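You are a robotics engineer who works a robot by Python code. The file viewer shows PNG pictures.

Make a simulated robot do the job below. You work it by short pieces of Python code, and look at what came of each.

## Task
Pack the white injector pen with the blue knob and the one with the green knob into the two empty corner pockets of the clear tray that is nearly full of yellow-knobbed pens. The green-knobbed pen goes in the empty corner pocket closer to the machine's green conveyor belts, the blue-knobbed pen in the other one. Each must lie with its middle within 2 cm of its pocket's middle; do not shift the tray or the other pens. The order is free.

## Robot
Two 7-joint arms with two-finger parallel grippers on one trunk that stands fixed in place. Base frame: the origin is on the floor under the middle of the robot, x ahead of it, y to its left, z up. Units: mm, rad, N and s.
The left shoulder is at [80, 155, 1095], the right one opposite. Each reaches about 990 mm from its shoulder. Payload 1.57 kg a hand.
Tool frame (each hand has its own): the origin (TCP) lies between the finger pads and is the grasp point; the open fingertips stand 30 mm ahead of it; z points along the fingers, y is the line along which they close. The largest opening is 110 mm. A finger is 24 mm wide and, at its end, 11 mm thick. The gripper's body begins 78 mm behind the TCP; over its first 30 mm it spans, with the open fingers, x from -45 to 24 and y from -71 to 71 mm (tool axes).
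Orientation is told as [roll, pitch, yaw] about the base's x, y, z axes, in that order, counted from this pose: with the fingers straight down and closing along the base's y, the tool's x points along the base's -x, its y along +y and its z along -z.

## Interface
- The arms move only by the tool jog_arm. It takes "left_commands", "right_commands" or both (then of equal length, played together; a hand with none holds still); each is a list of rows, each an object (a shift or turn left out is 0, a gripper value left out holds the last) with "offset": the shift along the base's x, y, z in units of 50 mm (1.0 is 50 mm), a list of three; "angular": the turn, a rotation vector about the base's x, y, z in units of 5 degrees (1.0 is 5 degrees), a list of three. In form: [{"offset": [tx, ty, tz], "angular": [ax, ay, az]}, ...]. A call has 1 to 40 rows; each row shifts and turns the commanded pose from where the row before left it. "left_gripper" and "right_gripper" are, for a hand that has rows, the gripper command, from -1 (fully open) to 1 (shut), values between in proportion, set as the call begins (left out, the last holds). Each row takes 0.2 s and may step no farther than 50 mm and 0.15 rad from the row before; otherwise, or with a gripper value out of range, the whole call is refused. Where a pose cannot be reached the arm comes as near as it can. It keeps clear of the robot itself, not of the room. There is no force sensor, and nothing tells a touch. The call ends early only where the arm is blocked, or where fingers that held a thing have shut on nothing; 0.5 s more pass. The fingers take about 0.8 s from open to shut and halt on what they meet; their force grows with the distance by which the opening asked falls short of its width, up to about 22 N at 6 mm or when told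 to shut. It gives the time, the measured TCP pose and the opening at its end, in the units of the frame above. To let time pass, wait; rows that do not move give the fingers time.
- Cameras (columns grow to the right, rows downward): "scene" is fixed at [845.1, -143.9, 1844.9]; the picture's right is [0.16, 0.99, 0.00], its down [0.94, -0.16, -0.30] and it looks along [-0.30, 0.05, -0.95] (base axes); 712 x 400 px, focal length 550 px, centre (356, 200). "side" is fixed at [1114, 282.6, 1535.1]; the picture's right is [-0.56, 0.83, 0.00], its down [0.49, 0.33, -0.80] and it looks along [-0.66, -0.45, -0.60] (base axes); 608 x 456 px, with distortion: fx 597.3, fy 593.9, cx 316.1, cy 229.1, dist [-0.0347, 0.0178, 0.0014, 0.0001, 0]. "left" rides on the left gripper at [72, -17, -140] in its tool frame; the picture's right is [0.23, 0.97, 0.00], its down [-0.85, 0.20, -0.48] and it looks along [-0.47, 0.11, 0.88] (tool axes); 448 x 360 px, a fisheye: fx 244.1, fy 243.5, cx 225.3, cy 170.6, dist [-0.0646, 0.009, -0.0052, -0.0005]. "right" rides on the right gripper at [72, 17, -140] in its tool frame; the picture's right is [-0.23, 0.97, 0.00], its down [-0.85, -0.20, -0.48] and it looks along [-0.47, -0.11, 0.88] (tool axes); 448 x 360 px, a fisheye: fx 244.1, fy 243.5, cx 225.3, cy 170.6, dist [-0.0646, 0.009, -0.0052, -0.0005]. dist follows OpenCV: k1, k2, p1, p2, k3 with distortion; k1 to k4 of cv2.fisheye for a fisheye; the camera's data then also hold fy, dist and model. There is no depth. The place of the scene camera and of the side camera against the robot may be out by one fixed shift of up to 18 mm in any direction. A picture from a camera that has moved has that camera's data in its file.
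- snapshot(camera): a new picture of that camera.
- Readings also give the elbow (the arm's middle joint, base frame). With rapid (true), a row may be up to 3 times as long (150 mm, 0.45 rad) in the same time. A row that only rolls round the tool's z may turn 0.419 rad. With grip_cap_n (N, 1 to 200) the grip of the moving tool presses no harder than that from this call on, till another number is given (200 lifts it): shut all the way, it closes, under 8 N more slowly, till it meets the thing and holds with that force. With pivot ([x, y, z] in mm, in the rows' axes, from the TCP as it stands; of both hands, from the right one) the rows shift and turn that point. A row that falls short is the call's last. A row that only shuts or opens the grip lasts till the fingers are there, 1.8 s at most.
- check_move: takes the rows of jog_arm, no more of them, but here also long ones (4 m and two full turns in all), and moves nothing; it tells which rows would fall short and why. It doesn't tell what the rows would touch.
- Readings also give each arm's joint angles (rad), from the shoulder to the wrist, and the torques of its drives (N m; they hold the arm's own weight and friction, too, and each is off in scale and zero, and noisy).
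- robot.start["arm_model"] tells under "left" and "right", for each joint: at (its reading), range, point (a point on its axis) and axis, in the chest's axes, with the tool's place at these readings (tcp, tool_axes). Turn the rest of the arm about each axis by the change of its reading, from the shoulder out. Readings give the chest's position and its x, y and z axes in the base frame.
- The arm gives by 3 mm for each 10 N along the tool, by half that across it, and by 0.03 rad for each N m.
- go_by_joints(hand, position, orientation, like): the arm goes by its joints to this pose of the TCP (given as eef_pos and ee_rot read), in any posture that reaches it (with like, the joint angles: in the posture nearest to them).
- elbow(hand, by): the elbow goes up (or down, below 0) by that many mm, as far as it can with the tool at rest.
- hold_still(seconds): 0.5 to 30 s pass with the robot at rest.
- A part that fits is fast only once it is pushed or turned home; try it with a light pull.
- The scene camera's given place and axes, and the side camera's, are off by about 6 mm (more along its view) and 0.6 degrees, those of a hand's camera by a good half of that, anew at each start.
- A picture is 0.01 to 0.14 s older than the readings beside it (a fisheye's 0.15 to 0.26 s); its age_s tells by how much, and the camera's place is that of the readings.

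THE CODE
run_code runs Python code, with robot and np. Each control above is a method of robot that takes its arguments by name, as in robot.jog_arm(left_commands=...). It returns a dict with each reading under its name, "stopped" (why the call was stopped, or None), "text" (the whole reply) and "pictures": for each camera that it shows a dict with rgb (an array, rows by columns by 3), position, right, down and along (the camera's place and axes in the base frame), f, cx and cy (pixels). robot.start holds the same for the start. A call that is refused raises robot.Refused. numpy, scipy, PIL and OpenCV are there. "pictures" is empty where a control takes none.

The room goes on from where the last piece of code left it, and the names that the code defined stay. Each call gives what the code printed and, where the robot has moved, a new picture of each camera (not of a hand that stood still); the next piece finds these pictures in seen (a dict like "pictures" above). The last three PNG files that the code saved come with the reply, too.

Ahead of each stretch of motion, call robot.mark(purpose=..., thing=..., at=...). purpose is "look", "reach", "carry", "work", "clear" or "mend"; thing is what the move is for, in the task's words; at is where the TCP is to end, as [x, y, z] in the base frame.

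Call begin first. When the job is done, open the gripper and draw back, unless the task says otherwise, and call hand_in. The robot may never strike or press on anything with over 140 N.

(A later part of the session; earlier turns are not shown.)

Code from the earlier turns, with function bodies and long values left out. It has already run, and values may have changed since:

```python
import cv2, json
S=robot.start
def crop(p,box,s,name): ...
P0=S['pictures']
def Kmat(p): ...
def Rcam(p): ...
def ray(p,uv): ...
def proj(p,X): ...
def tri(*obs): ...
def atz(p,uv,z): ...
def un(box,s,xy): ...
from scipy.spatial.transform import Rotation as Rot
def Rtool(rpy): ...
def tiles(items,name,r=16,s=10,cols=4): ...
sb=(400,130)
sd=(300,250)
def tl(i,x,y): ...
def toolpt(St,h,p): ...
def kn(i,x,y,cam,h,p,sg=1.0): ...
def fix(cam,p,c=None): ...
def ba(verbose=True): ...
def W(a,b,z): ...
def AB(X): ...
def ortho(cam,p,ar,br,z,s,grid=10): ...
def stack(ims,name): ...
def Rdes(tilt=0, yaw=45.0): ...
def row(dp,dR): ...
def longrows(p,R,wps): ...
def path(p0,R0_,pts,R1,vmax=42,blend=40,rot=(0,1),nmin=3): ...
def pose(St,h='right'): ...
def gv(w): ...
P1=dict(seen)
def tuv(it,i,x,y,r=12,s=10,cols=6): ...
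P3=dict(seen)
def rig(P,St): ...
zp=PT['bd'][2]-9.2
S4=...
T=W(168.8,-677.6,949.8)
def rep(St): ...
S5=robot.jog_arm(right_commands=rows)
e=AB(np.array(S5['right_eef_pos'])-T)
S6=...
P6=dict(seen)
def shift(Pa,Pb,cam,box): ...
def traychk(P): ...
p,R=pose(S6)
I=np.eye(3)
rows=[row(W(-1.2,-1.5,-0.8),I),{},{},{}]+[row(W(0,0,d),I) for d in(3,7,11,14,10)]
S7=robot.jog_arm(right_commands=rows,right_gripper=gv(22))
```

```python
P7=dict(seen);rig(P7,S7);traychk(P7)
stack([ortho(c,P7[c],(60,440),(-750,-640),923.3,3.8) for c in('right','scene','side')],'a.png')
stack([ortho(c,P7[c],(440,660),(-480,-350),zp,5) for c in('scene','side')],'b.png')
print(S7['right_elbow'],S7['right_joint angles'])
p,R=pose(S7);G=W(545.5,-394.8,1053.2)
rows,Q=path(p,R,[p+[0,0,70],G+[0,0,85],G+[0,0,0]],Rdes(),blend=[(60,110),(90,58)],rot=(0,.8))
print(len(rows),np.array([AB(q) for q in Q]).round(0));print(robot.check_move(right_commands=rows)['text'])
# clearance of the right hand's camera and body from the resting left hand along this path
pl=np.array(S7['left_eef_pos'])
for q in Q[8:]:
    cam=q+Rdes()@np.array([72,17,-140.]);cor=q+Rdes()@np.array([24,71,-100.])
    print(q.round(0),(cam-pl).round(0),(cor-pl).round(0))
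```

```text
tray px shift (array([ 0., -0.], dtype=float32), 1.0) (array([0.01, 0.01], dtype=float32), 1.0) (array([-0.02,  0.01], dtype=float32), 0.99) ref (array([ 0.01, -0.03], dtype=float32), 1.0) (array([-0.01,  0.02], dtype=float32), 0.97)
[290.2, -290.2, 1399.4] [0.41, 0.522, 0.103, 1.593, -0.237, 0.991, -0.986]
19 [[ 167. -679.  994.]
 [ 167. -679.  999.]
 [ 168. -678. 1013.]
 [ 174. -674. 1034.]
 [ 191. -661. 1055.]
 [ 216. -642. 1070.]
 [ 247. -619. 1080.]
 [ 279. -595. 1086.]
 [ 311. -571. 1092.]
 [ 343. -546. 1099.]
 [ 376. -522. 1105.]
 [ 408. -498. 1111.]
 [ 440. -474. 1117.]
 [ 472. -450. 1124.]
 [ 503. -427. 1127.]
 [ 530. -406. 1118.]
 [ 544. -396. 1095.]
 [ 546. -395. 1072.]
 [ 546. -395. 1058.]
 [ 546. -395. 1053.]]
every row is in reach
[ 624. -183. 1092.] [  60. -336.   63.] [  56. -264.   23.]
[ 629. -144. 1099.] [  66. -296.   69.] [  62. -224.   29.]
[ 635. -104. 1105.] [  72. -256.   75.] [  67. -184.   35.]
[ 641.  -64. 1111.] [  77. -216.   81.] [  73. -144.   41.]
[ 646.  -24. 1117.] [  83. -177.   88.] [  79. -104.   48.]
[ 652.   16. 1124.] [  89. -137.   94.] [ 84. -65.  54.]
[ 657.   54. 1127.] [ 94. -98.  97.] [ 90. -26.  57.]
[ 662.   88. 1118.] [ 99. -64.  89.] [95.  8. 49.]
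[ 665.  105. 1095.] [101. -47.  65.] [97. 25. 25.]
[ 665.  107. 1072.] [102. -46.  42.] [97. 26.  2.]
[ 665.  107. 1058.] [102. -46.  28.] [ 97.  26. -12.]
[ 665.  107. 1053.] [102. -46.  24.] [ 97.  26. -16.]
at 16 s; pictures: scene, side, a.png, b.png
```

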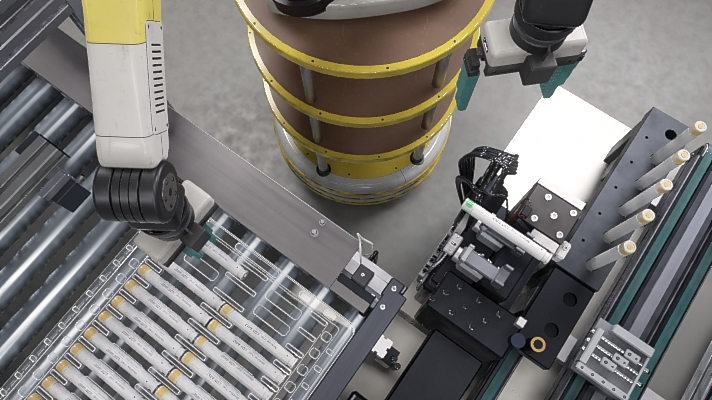

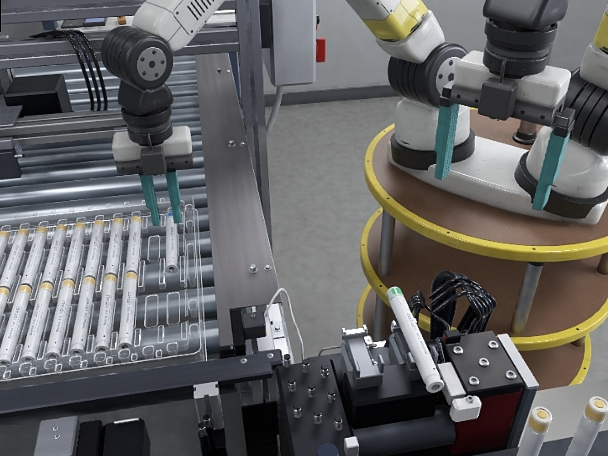

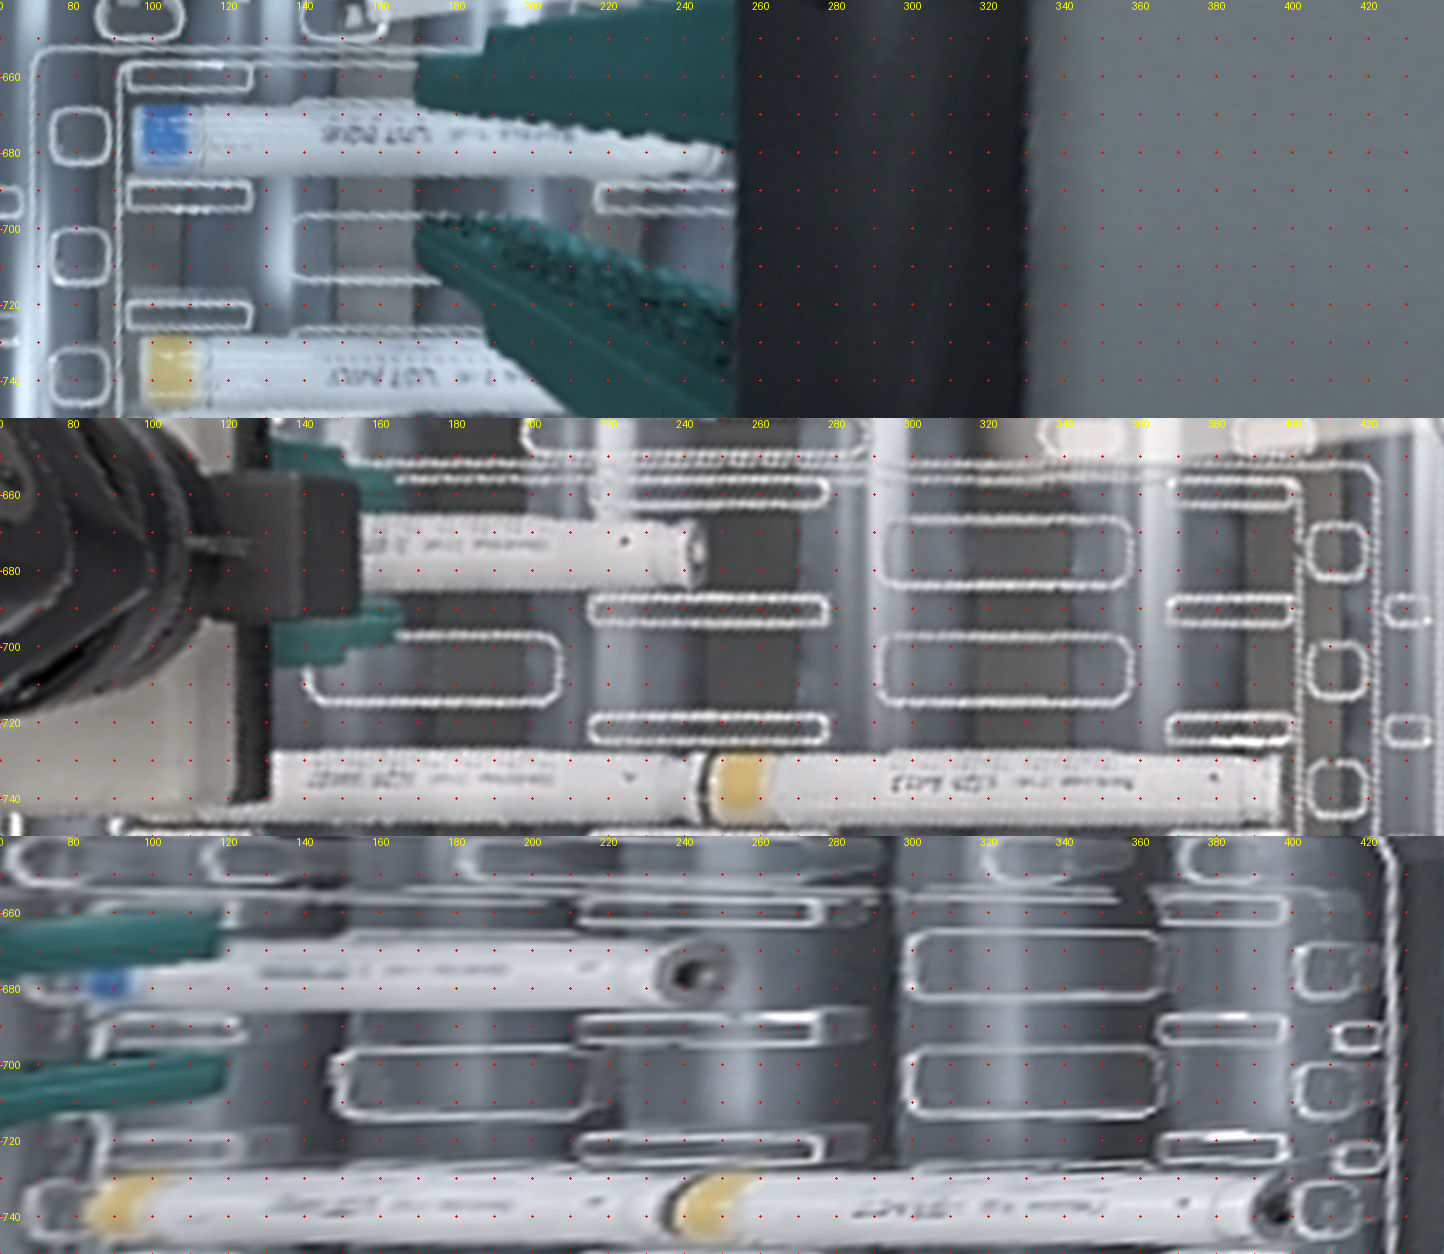

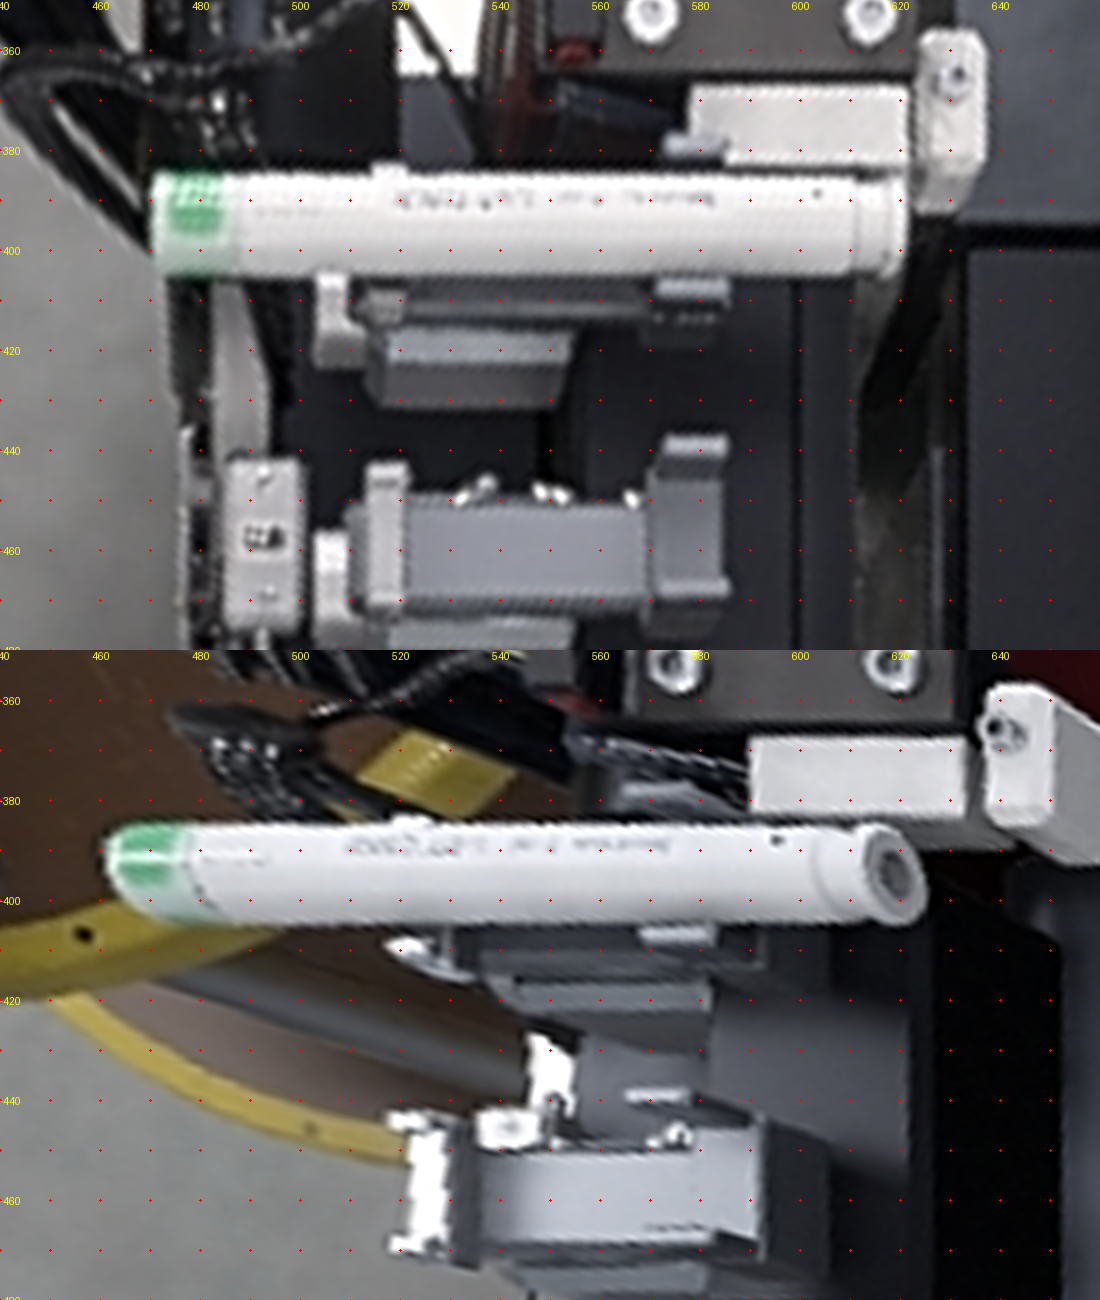

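```python
F=lambda c,P:fix(c,P[c])
X,e=tri((F('right',P1),un((130,20),5,(925,468))),(F('side',P0),un(sd,5.5,(765,488))),(F('scene',P0),un(sb,5,(595,455))));print('cable end',AB(X).round(1),e)
ims=[]
for c,P in(('right',P1),('right',P3),('scene',P0),('side',P0)):
    q=dict(P[c]);q['rgb']=(255*(q['rgb']/255.)**0.55).astype(np.uint8)
    ims.append(ortho(c,q,(480,620),(-395,-350),1024,8))
stack(ims,'a.png')
```

```text
cable end [ 551.9 -366.5 1023.1] [2.0, 1.4, 2.9]
at 16 s; pictures: a.png
```

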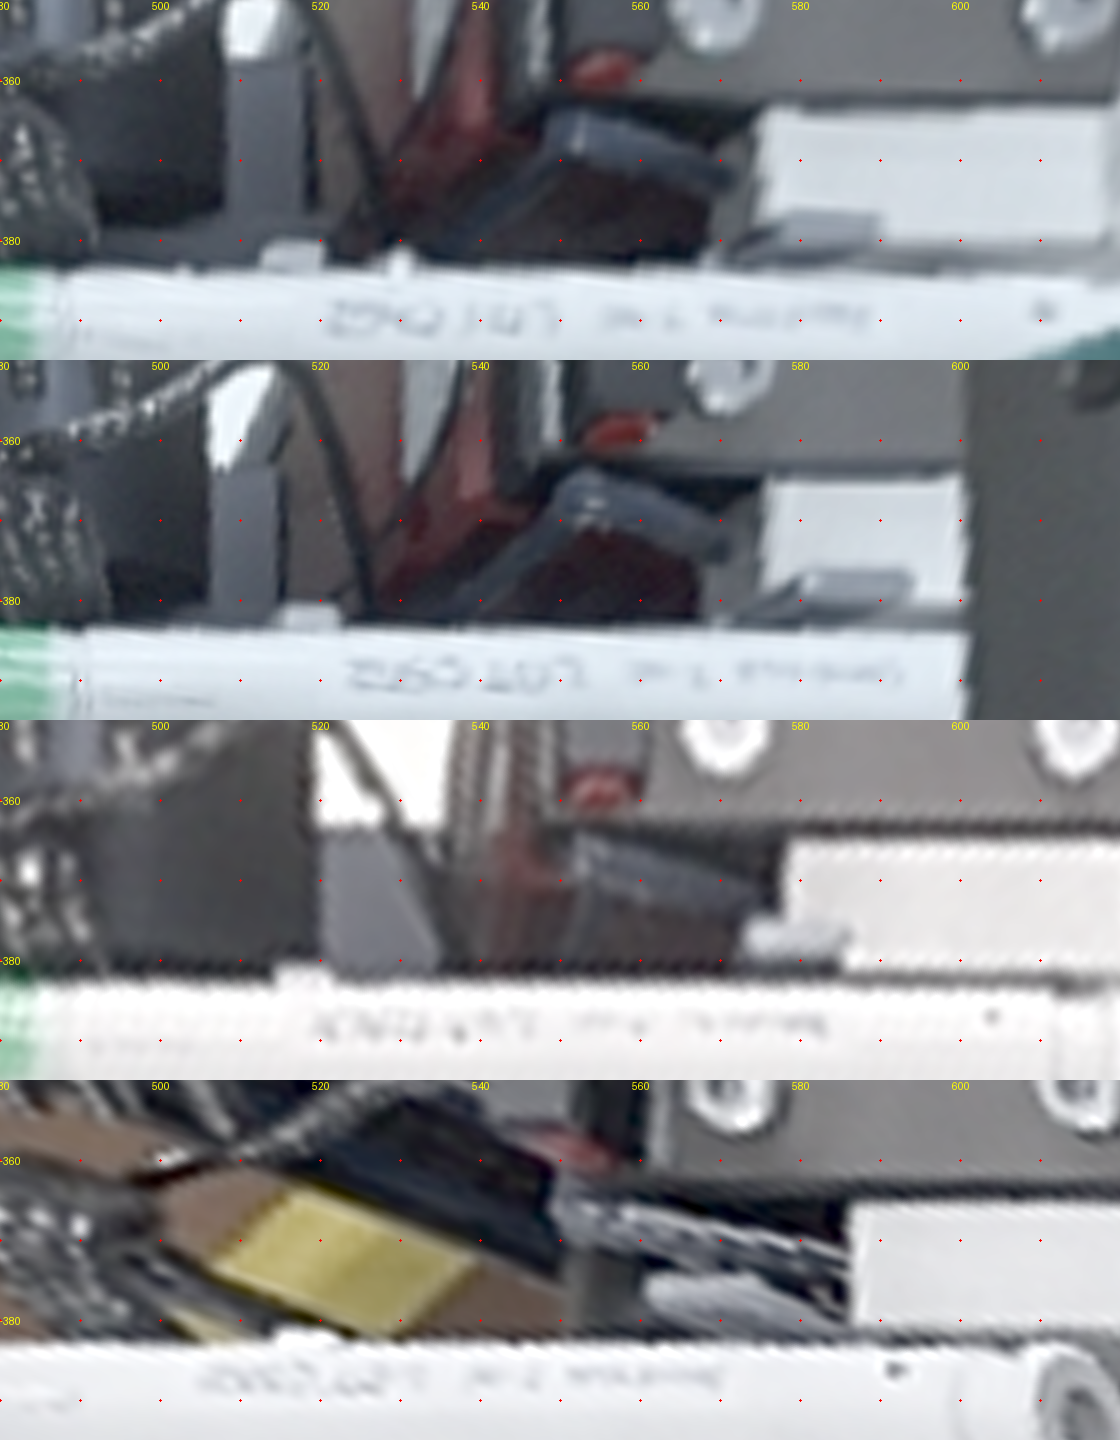

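```python
p,R=pose(S7);G=W(539.5,-394.8,1053.3)
rows,Q=path(p,R,[p+[0,0,60],G+[0,0,72],G+[0,0,26]],Rdes(),blend=[(54,110),(90,46)],rot=(0,.8))
c=robot.check_move(right_commands=rows+[row(W(0,0,-26),I)])['text'];print(len(rows),c)
if c.startswith('every'):
    robot.mark(purpose='reach',thing='white injector pen with the green knob',at=G.round(1).tolist())
    S8=robot.jog_arm(right_commands=rows,right_gripper=gv(30));rep(S8);print(S8['right_elbow'],S8['left_eef_pos'])
```

```text
17 every row is in reach
[ 538.7 -393.4 1081.1] [-0.003, -0.006, 0.787] 29.7 None 20.1 [-4.02, -24.06, 3.47, -7.22, 0.18, -0.07, 0.05]
[362.3, -85.3, 1361.3] [501.3, 114.7, 1168.6]
at 20 s; pictures: scene, right, side
```

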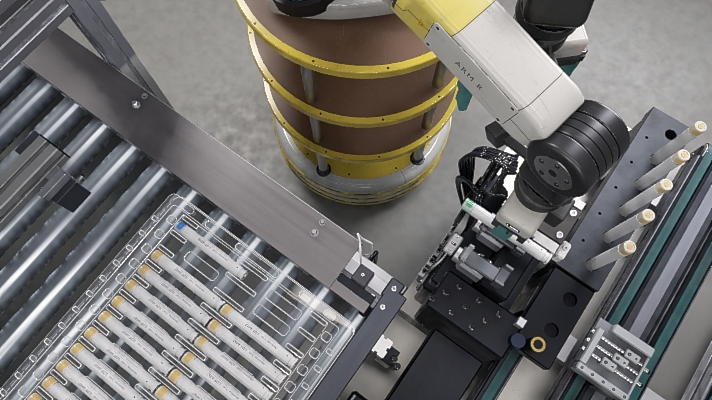

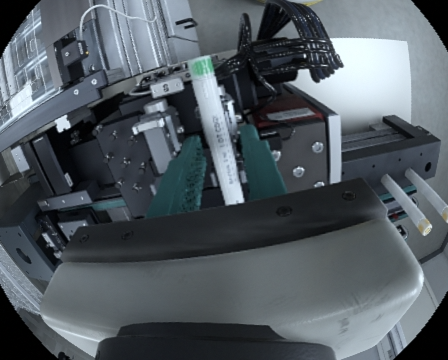

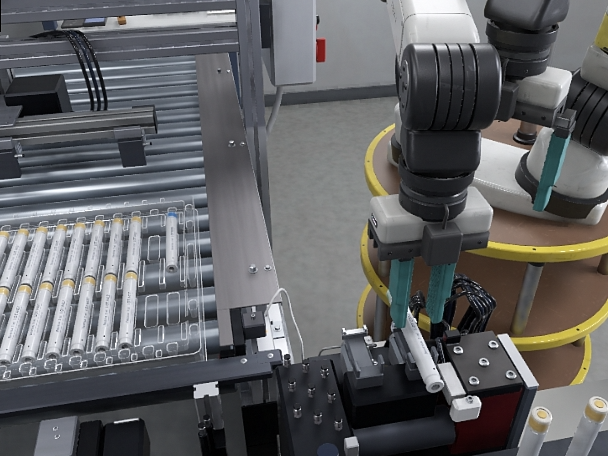

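```python
p,R=pose(S8);pe=0.6*p+0.4*(G+[0,0,26])
rows,Q=path(pe,R,[G],R,vmax=14)
robot.mark(purpose='reach',thing='white injector pen with the green knob',at=G.round(1).tolist())
S9=robot.jog_arm(right_commands=rows);rep(S9)
if S9['stopped'] is None and np.linalg.norm(np.array(S9['right_eef_pos'])-G)<2.8:
    S10=robot.jog_arm(right_commands=[{}],right_gripper=1,grip_cap_n=15);rep(S10)
```

```text
[ 541.9 -394.4 1057.5] [0.0, -0.011, 0.789] 29.6 None 21.0 [-3.0, -16.96, 2.31, -2.42, 0.03, -0.3, 0.07]
at 21 s; pictures: scene, right, side
```

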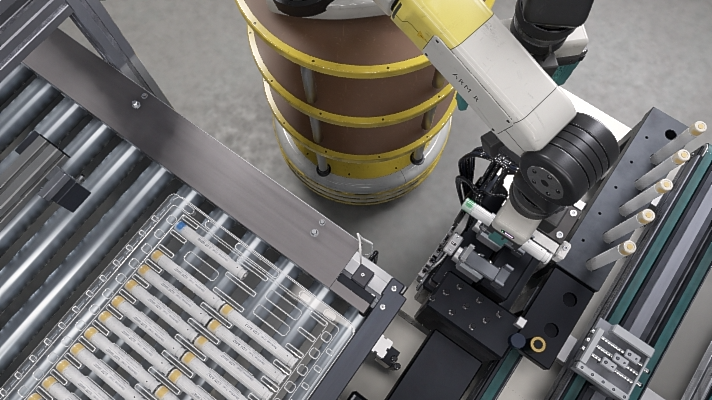

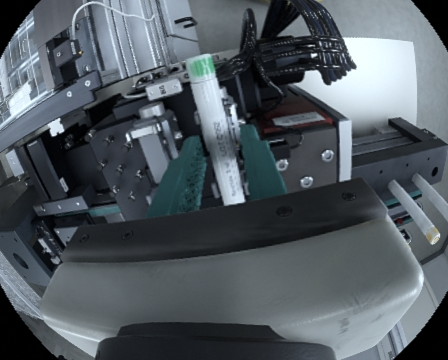

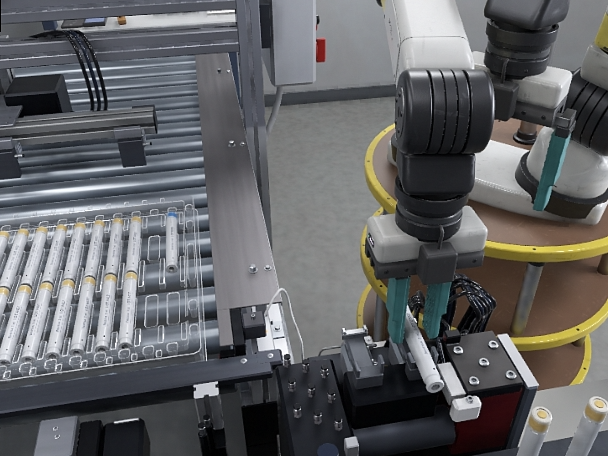

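```python
P9=dict(seen);rig(P9,S9)
def gam(p,g=0.6):
    q=dict(p);q['rgb']=(255*(p['rgb']/255.)**g).astype(np.uint8);return q
crop(gam(P9['side']),(365,270,495,400),9,'a.png')
crop(gam(P9['right']),(160,40,330,210),7,'b.png')
stack([ortho(c,gam(P9[c],.75),(440,660),(-430,-350),zp,5.5) for c in('right','scene','side')],'c.png')
print(S8['text']);print(S9['text'])
def jac(St):
    m=S['arm_model']['right'];pts=np.array(m['point']);ax=np.array(m['axis']);t=np.array(m['tcp']);dq=np.array(St['right_joint angles'])-m['at']
    for i in range(7):
        Rr=Rot.from_rotvec(ax[i]*dq[i]).as_matrix()
        pts[i+1:]=(pts[i+1:]-pts[i])@Rr.T+pts[i];ax[i+1:]=ax[i+1:]@Rr.T;t=Rr@(t-pts[i])+pts[i]
    return pts,ax,t
pts,ax,t=jac(S9);dt=np.array(S9['right_joint torques'])-S8['right_joint torques']
for nm,off in(('+b finger',W(0,20,-30)),('-b finger',W(0,-20,-30))):
    J=np.cross(ax,(t+off-pts)/1000);f,res,_,_=np.linalg.lstsq(J,-dt,rcond=None);print(nm,AB(f).round(1),(J@f+dt).round(2))
```

```text
time: 20.1
left_eef_pos: [501.3, 114.7, 1168.6]
left_ee_rot: [-0.001, 0.001, 0.001]
left_gripper_width: 109.8
left_joint angles: [-0.201, 0.119, 0.017, 1.784, -0.166, 1.278, 0.269]
left_joint torques: [-1.93, -12.62, 1.5, -8.5, 0.11, 0.0, 0.2]
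left_elbow: [158.9, 196.6, 1477.1]
right_eef_pos: [659.1, 102.8, 1081.1]
right_ee_rot: [-0.003, -0.006, 0.787]
right_gripper_width: 29.7
right_joint angles: [-0.347, 0.778, 0.241, 1.112, -0.318, 1.353, -0.18]
right_joint torques: [-4.02, -24.06, 3.47, -7.22, 0.18, -0.07, 0.05]
right_elbow: [362.3, -85.3, 1361.3]
right joints allow a turn about the tool's z of: [1.396, -3.142]
chest position: [84.0, 0.3, 1094.1]
chest axes: [[1.0, 0.0, -0.0033], [0.0, 1.0, -0.0005], [0.0033, 0.0005, 1.0]]
time: 21.0
left_eef_pos: [498.9, 114.2, 1169.2]
left_ee_rot: [-0.001, 0.001, 0.001]
left_gripper_width: 109.8
left_joint angles: [-0.201, 0.119, 0.017, 1.784, -0.166, 1.278, 0.269]
left_joint torques: [-1.3, -12.12, 1.64, -8.44, 0.17, -0.02, 0.21]
left_elbow: [158.9, 196.6, 1477.1]
right_eef_pos: [662.0, 104.3, 1057.5]
right_ee_rot: [0.0, -0.011, 0.789]
right_gripper_width: 29.6
right_joint angles: [-0.337, 0.794, 0.237, 1.148, -0.319, 1.295, -0.18]
right_joint torques: [-3.0, -16.96, 2.31, -2.42, 0.03, -0.3, 0.07]
right_elbow: [367.5, -85.9, 1358.7]
right joints allow a turn about the tool's z of: [1.745, -3.142]
chest position: [82.4, 0.6, 1094.7]
chest axes: [[1.0, 0.0, -0.0027], [0.0, 1.0, -0.0004], [0.0027, 0.0004, 1.0]]
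+b finger [ 1.1 -0.6 11.8] [ 0.11 -0.27  0.08  0.51 -0.04 -0.55  0.04]
-b finger [ 0.9 -0.3 11.6] [-0.13 -0.29 -0.04  0.6  -0.41 -0.56 -0.  ]
at 21 s; pictures: a.png, b.png, c.png
```

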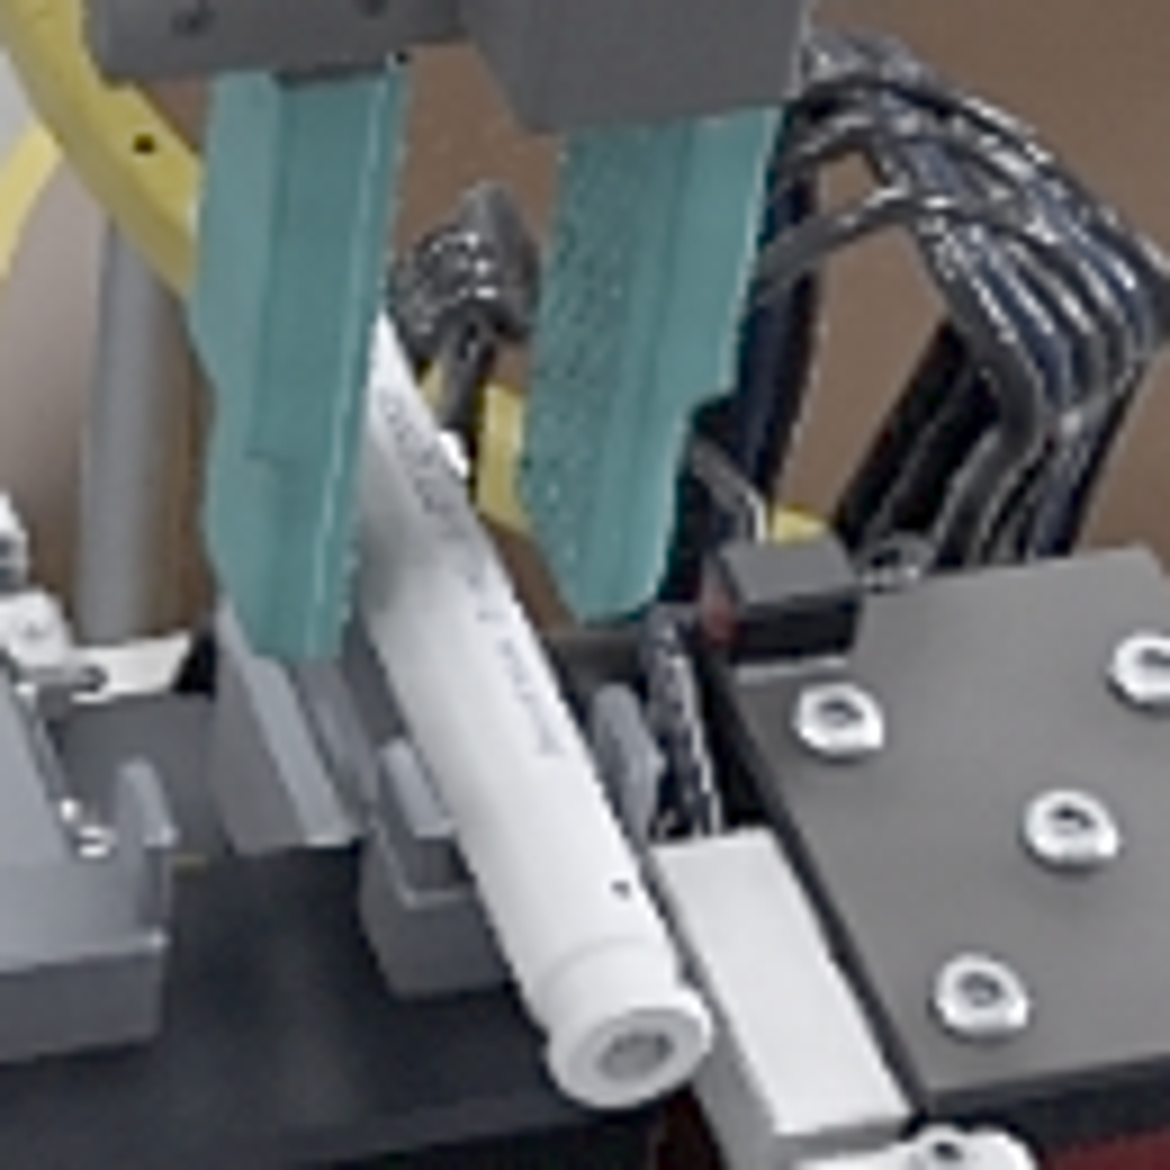

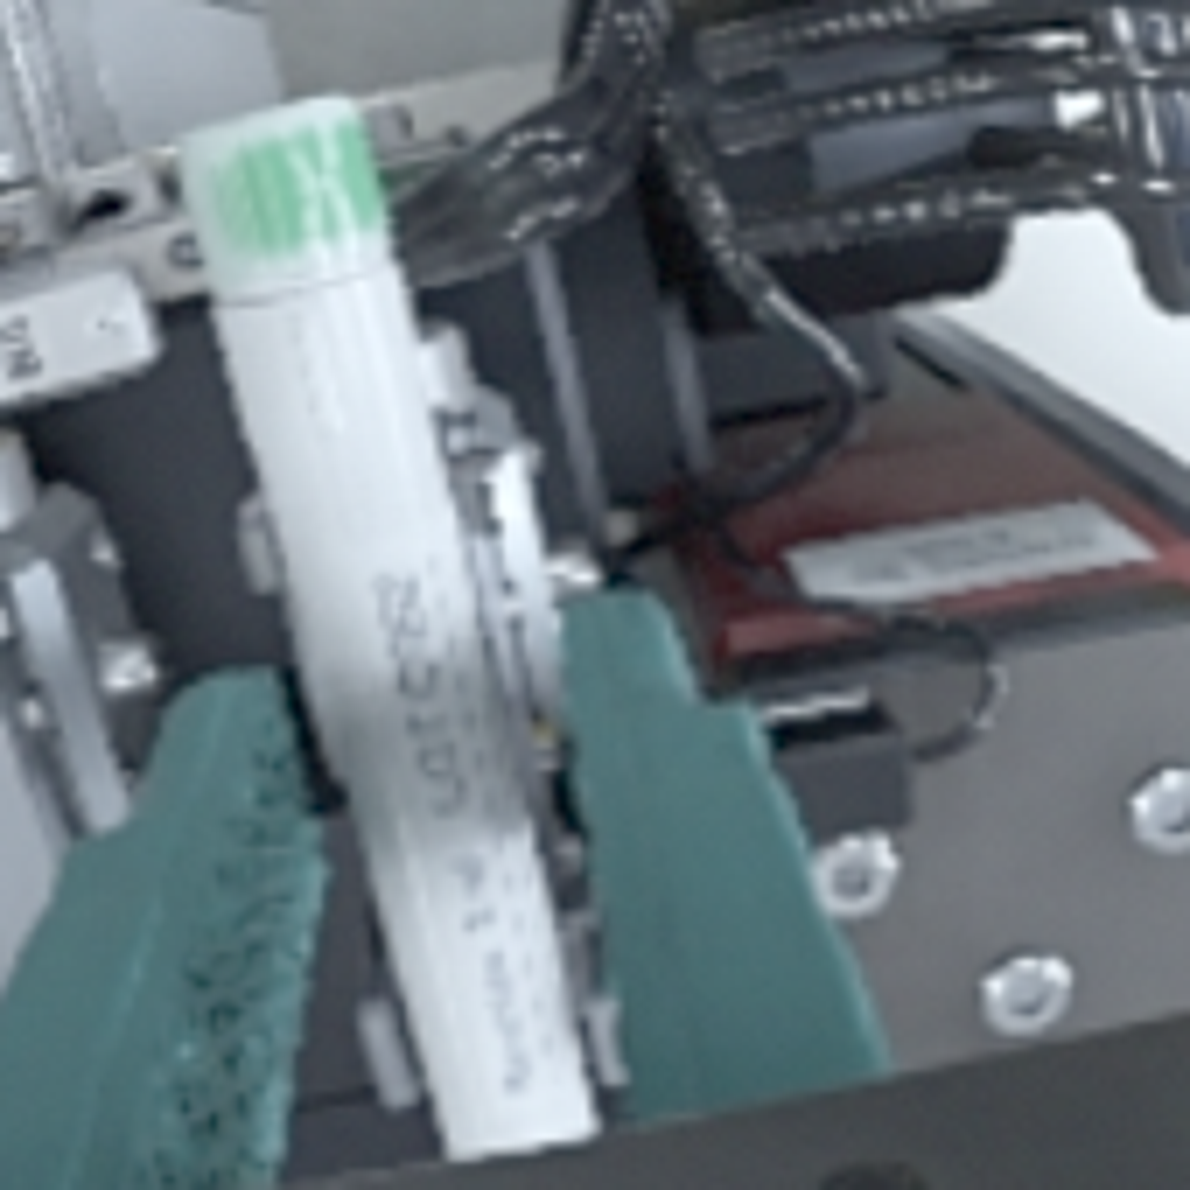

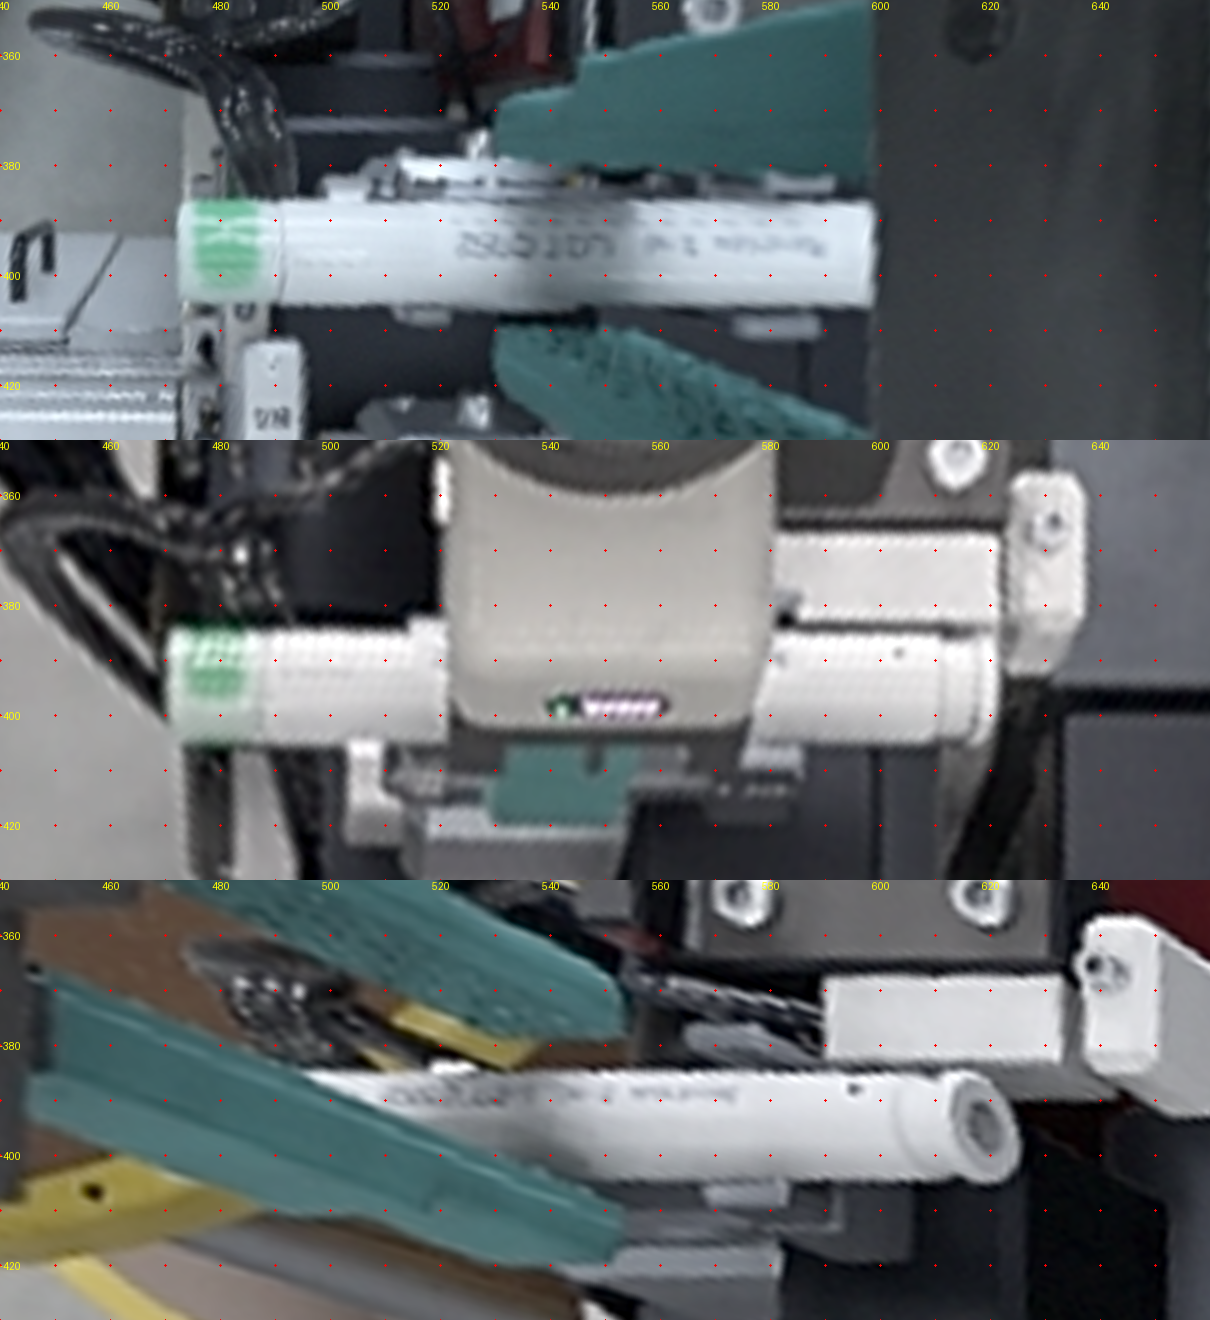

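```python
G=W(537,-395,1053.3)
robot.mark(purpose='mend',thing='white injector pen with the green knob',at=G.round(1).tolist())
rows=[row(W(0,0,5),I),row(W(-2.5,-0.4,0),I),{},row(W(0,0,-2.5),I),row(W(0,0,-2.5),I)]
S10=robot.jog_arm(right_commands=rows,right_gripper=gv(24));rep(S10)
```

```text
[ 538.2 -395.3 1052.9] [-0.003, -0.004, 0.78] 23.8 None 22.3 [-4.13, -24.67, 3.23, -6.73, 0.12, -0.15, 0.09]
at 22 s; pictures: scene, right, side
```

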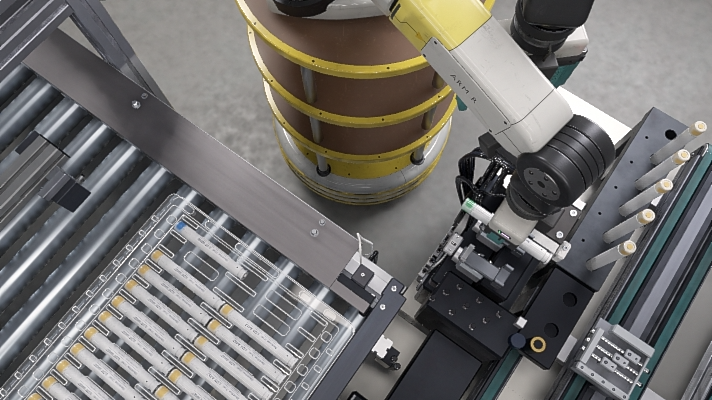

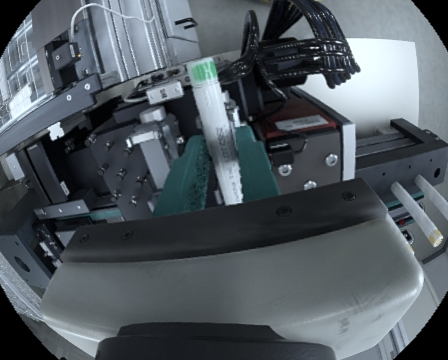

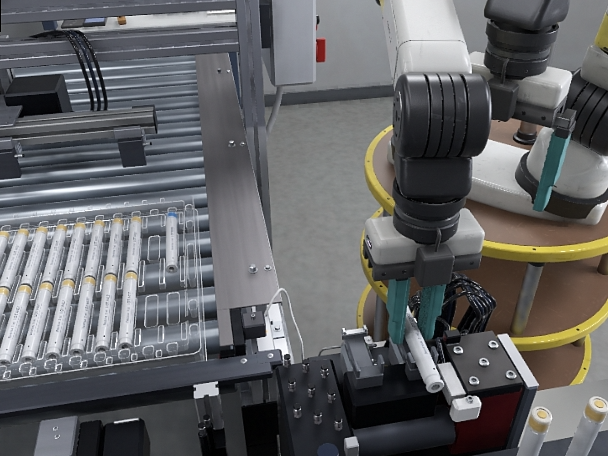

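```python
robot.mark(purpose='reach',thing='white injector pen with the green knob',at=G.round(1).tolist())
S11=robot.jog_arm(right_commands=[{}],right_gripper=1,grip_cap_n=15);rep(S11)
if S11['stopped'] is None and 17<S11['right_gripper_width']<19.5:
    p,R=pose(S11);p=(p+pose(S10)[0])/2
    H=W(314.8,-677.3,974)
    rows,Q=path(p,R,[p+[0,0,62],H+[0,0,70],H],Rdes(),blend=[(38,70),(100,60)],rot=(0.15,.85))
    print(len(rows),np.array([AB(q) for q in Q]).round(0))
    c=robot.check_move(right_commands=rows)['text'];print(c)
    if c.startswith('every'):
        robot.mark(purpose='carry',thing='white injector pen with the green knob',at=W(314.8,-677.3,949.5).round(1).tolist())
        S12=robot.jog_arm(right_commands=rows);rep(S12)
```

```text
[ 539.  -395.3 1052.7] [-0.003, -0.002, 0.78] 17.9 None 24.0 [-3.75, -23.29, 3.49, -6.14, 0.21, -0.27, 0.05]
15 [[ 539. -395. 1053.]
 [ 539. -395. 1059.]
 [ 539. -395. 1076.]
 [ 531. -405. 1100.]
 [ 510. -431. 1104.]
 [ 486. -462. 1098.]
 [ 461. -493. 1090.]
 [ 436. -524. 1082.]
 [ 412. -555. 1075.]
 [ 387. -586. 1067.]
 [ 362. -617. 1058.]
 [ 340. -646. 1044.]
 [ 323. -667. 1022.]
 [ 316. -676.  997.]
 [ 315. -677.  980.]
 [ 315. -677.  974.]]
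every row is in reach
[ 314.5 -676.6  973.9] [0.0, -0.001, 0.79] 17.9 None 27.9 [-4.29, -24.96, 2.9, -6.55, 0.13, -0.14, 0.1]
at 28 s; pictures: scene, right, side
```

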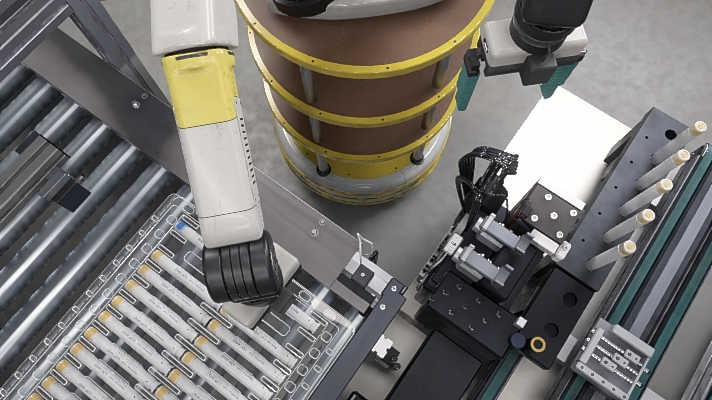

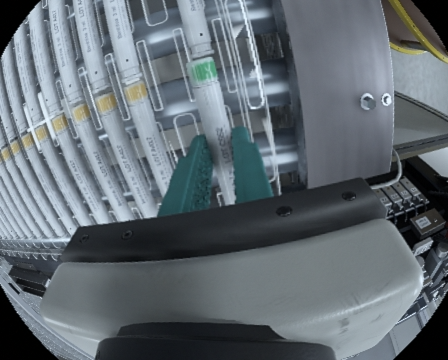

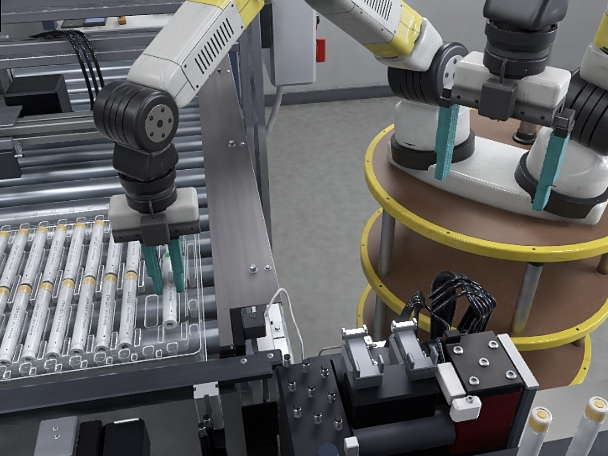

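```python
P12=dict(seen);rig(P12,S12)
zq=S12['right_eef_pos'][2]-24.3
stack([ortho('right',P12['right'],(200,420),(-710,-645),z,6) for z in(923.3,zq)],'a.png')
stack([ortho(c,P12[c],(200,420),(-700,-650),z,6) for c,z in(('scene',zq),('side',zq),('scene',926.5))],'b.png')
```

```text
at 28 s; pictures: a.png, b.png
```

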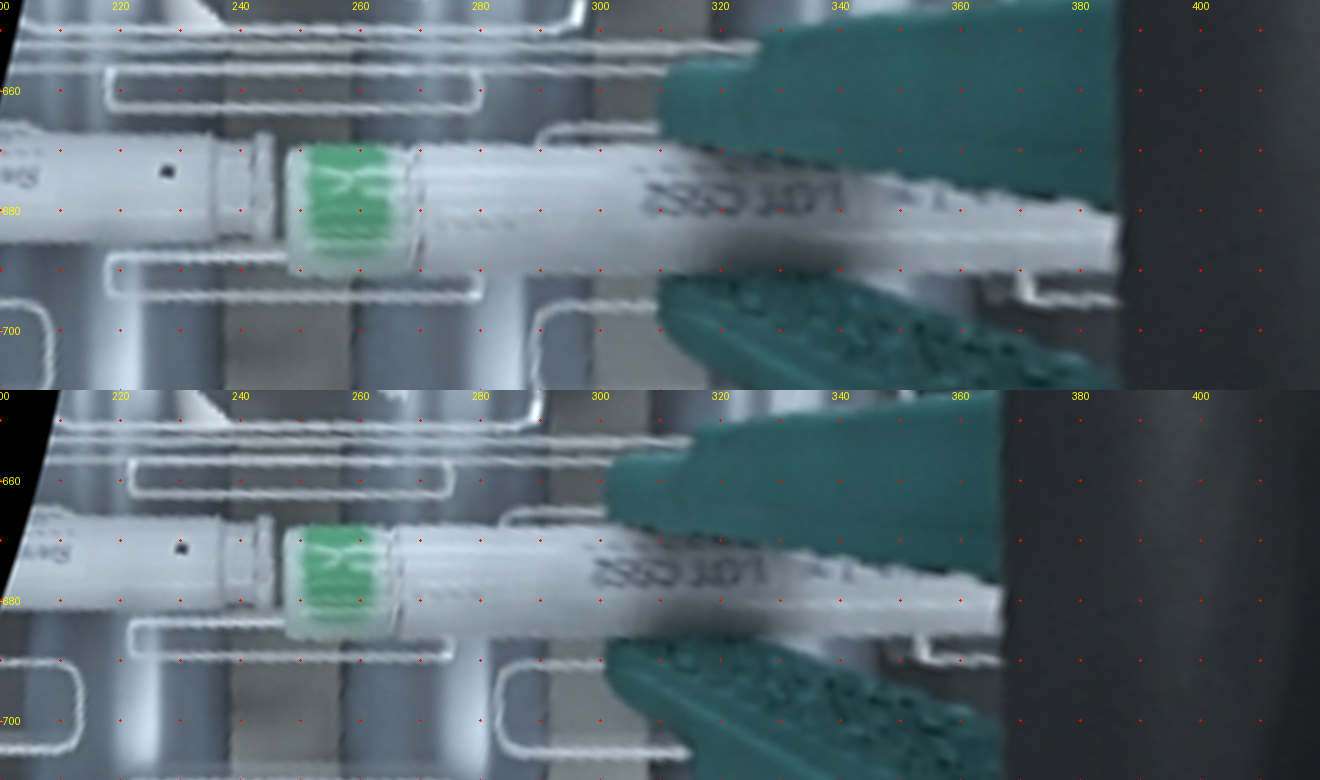

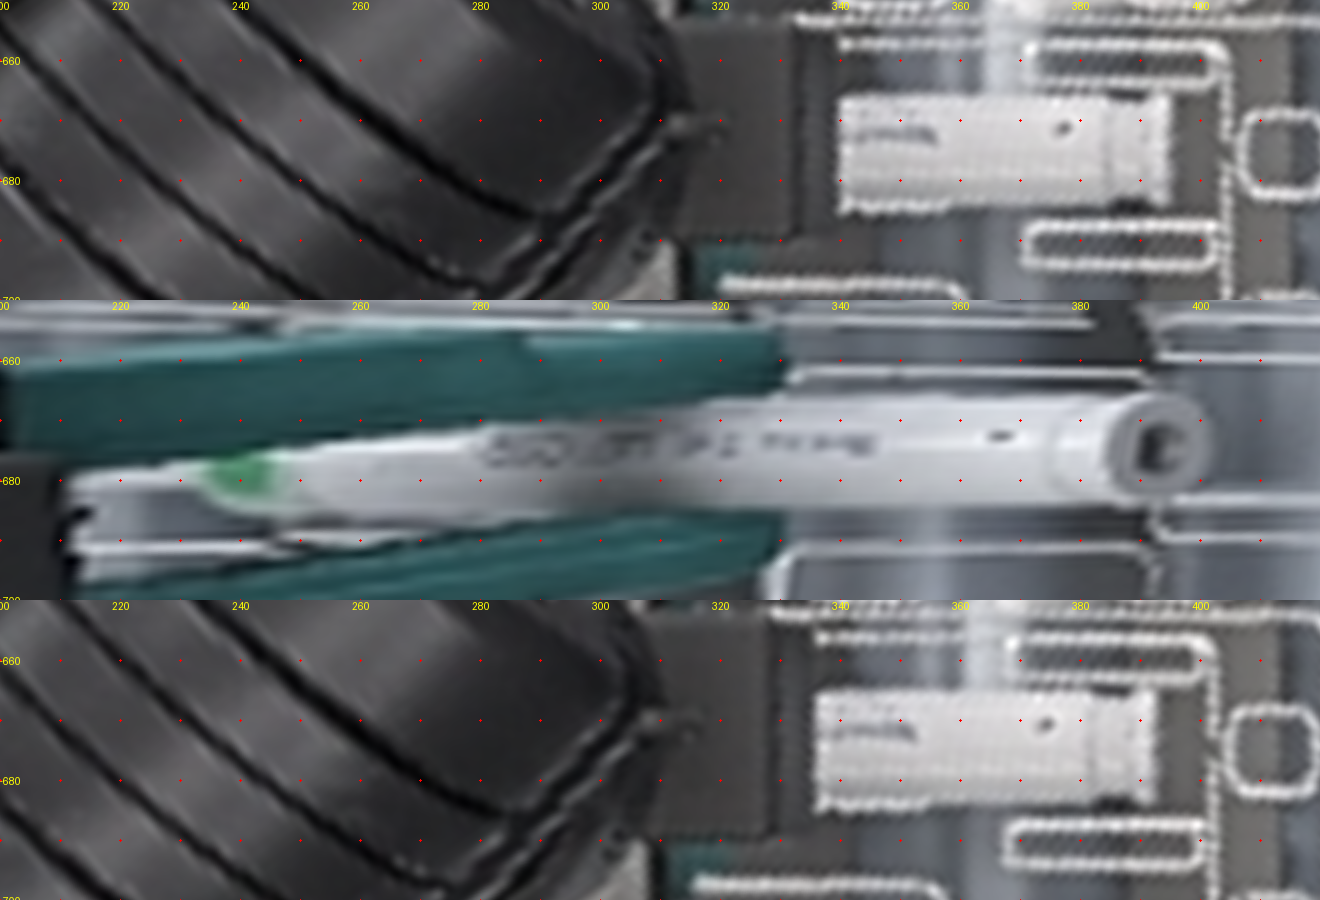

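```python
p,R=pose(S12);T=p+W(2.2,-1.2,-24.5)
robot.mark(purpose='carry',thing='white injector pen with the green knob',at=T.round(1).tolist())
dy=Rot.from_euler('z',-0.003).as_matrix()
rows=[row(W(1.4,-0.8,-3),dy),row(W(0.8,-0.4,-6),dy),row(W(0,0,-7),I),row(W(0,0,-5.5),I),row(W(0,0,-3),I)]
S13=robot.jog_arm(right_commands=rows);rep(S13)
P13={c:robot.snapshot(camera=c)['pictures'][c] for c in('right','scene','side')};rig(P13,S13)
stack([ortho(c,P13[c],(200,420),(-705,-645),925.2,6) for c in('right','scene','side')],'a.png')
print(shift(P0,P13,'scene',(40,310,200,398)),shift(P0,P13,'side',(0,250,110,370)))
```

```text
[ 316.4 -678.1  949.8] [0.003, 0.002, 0.781] 17.9 None 29.2 [-3.84, -25.21, 2.47, -6.91, -0.04, -0.24, 0.07]
(array([-0.01,  0.01], dtype=float32), 0.99) (array([-0.03,  0.  ], dtype=float32), 0.99)
at 29 s; pictures: scene, right, side, a.png
```

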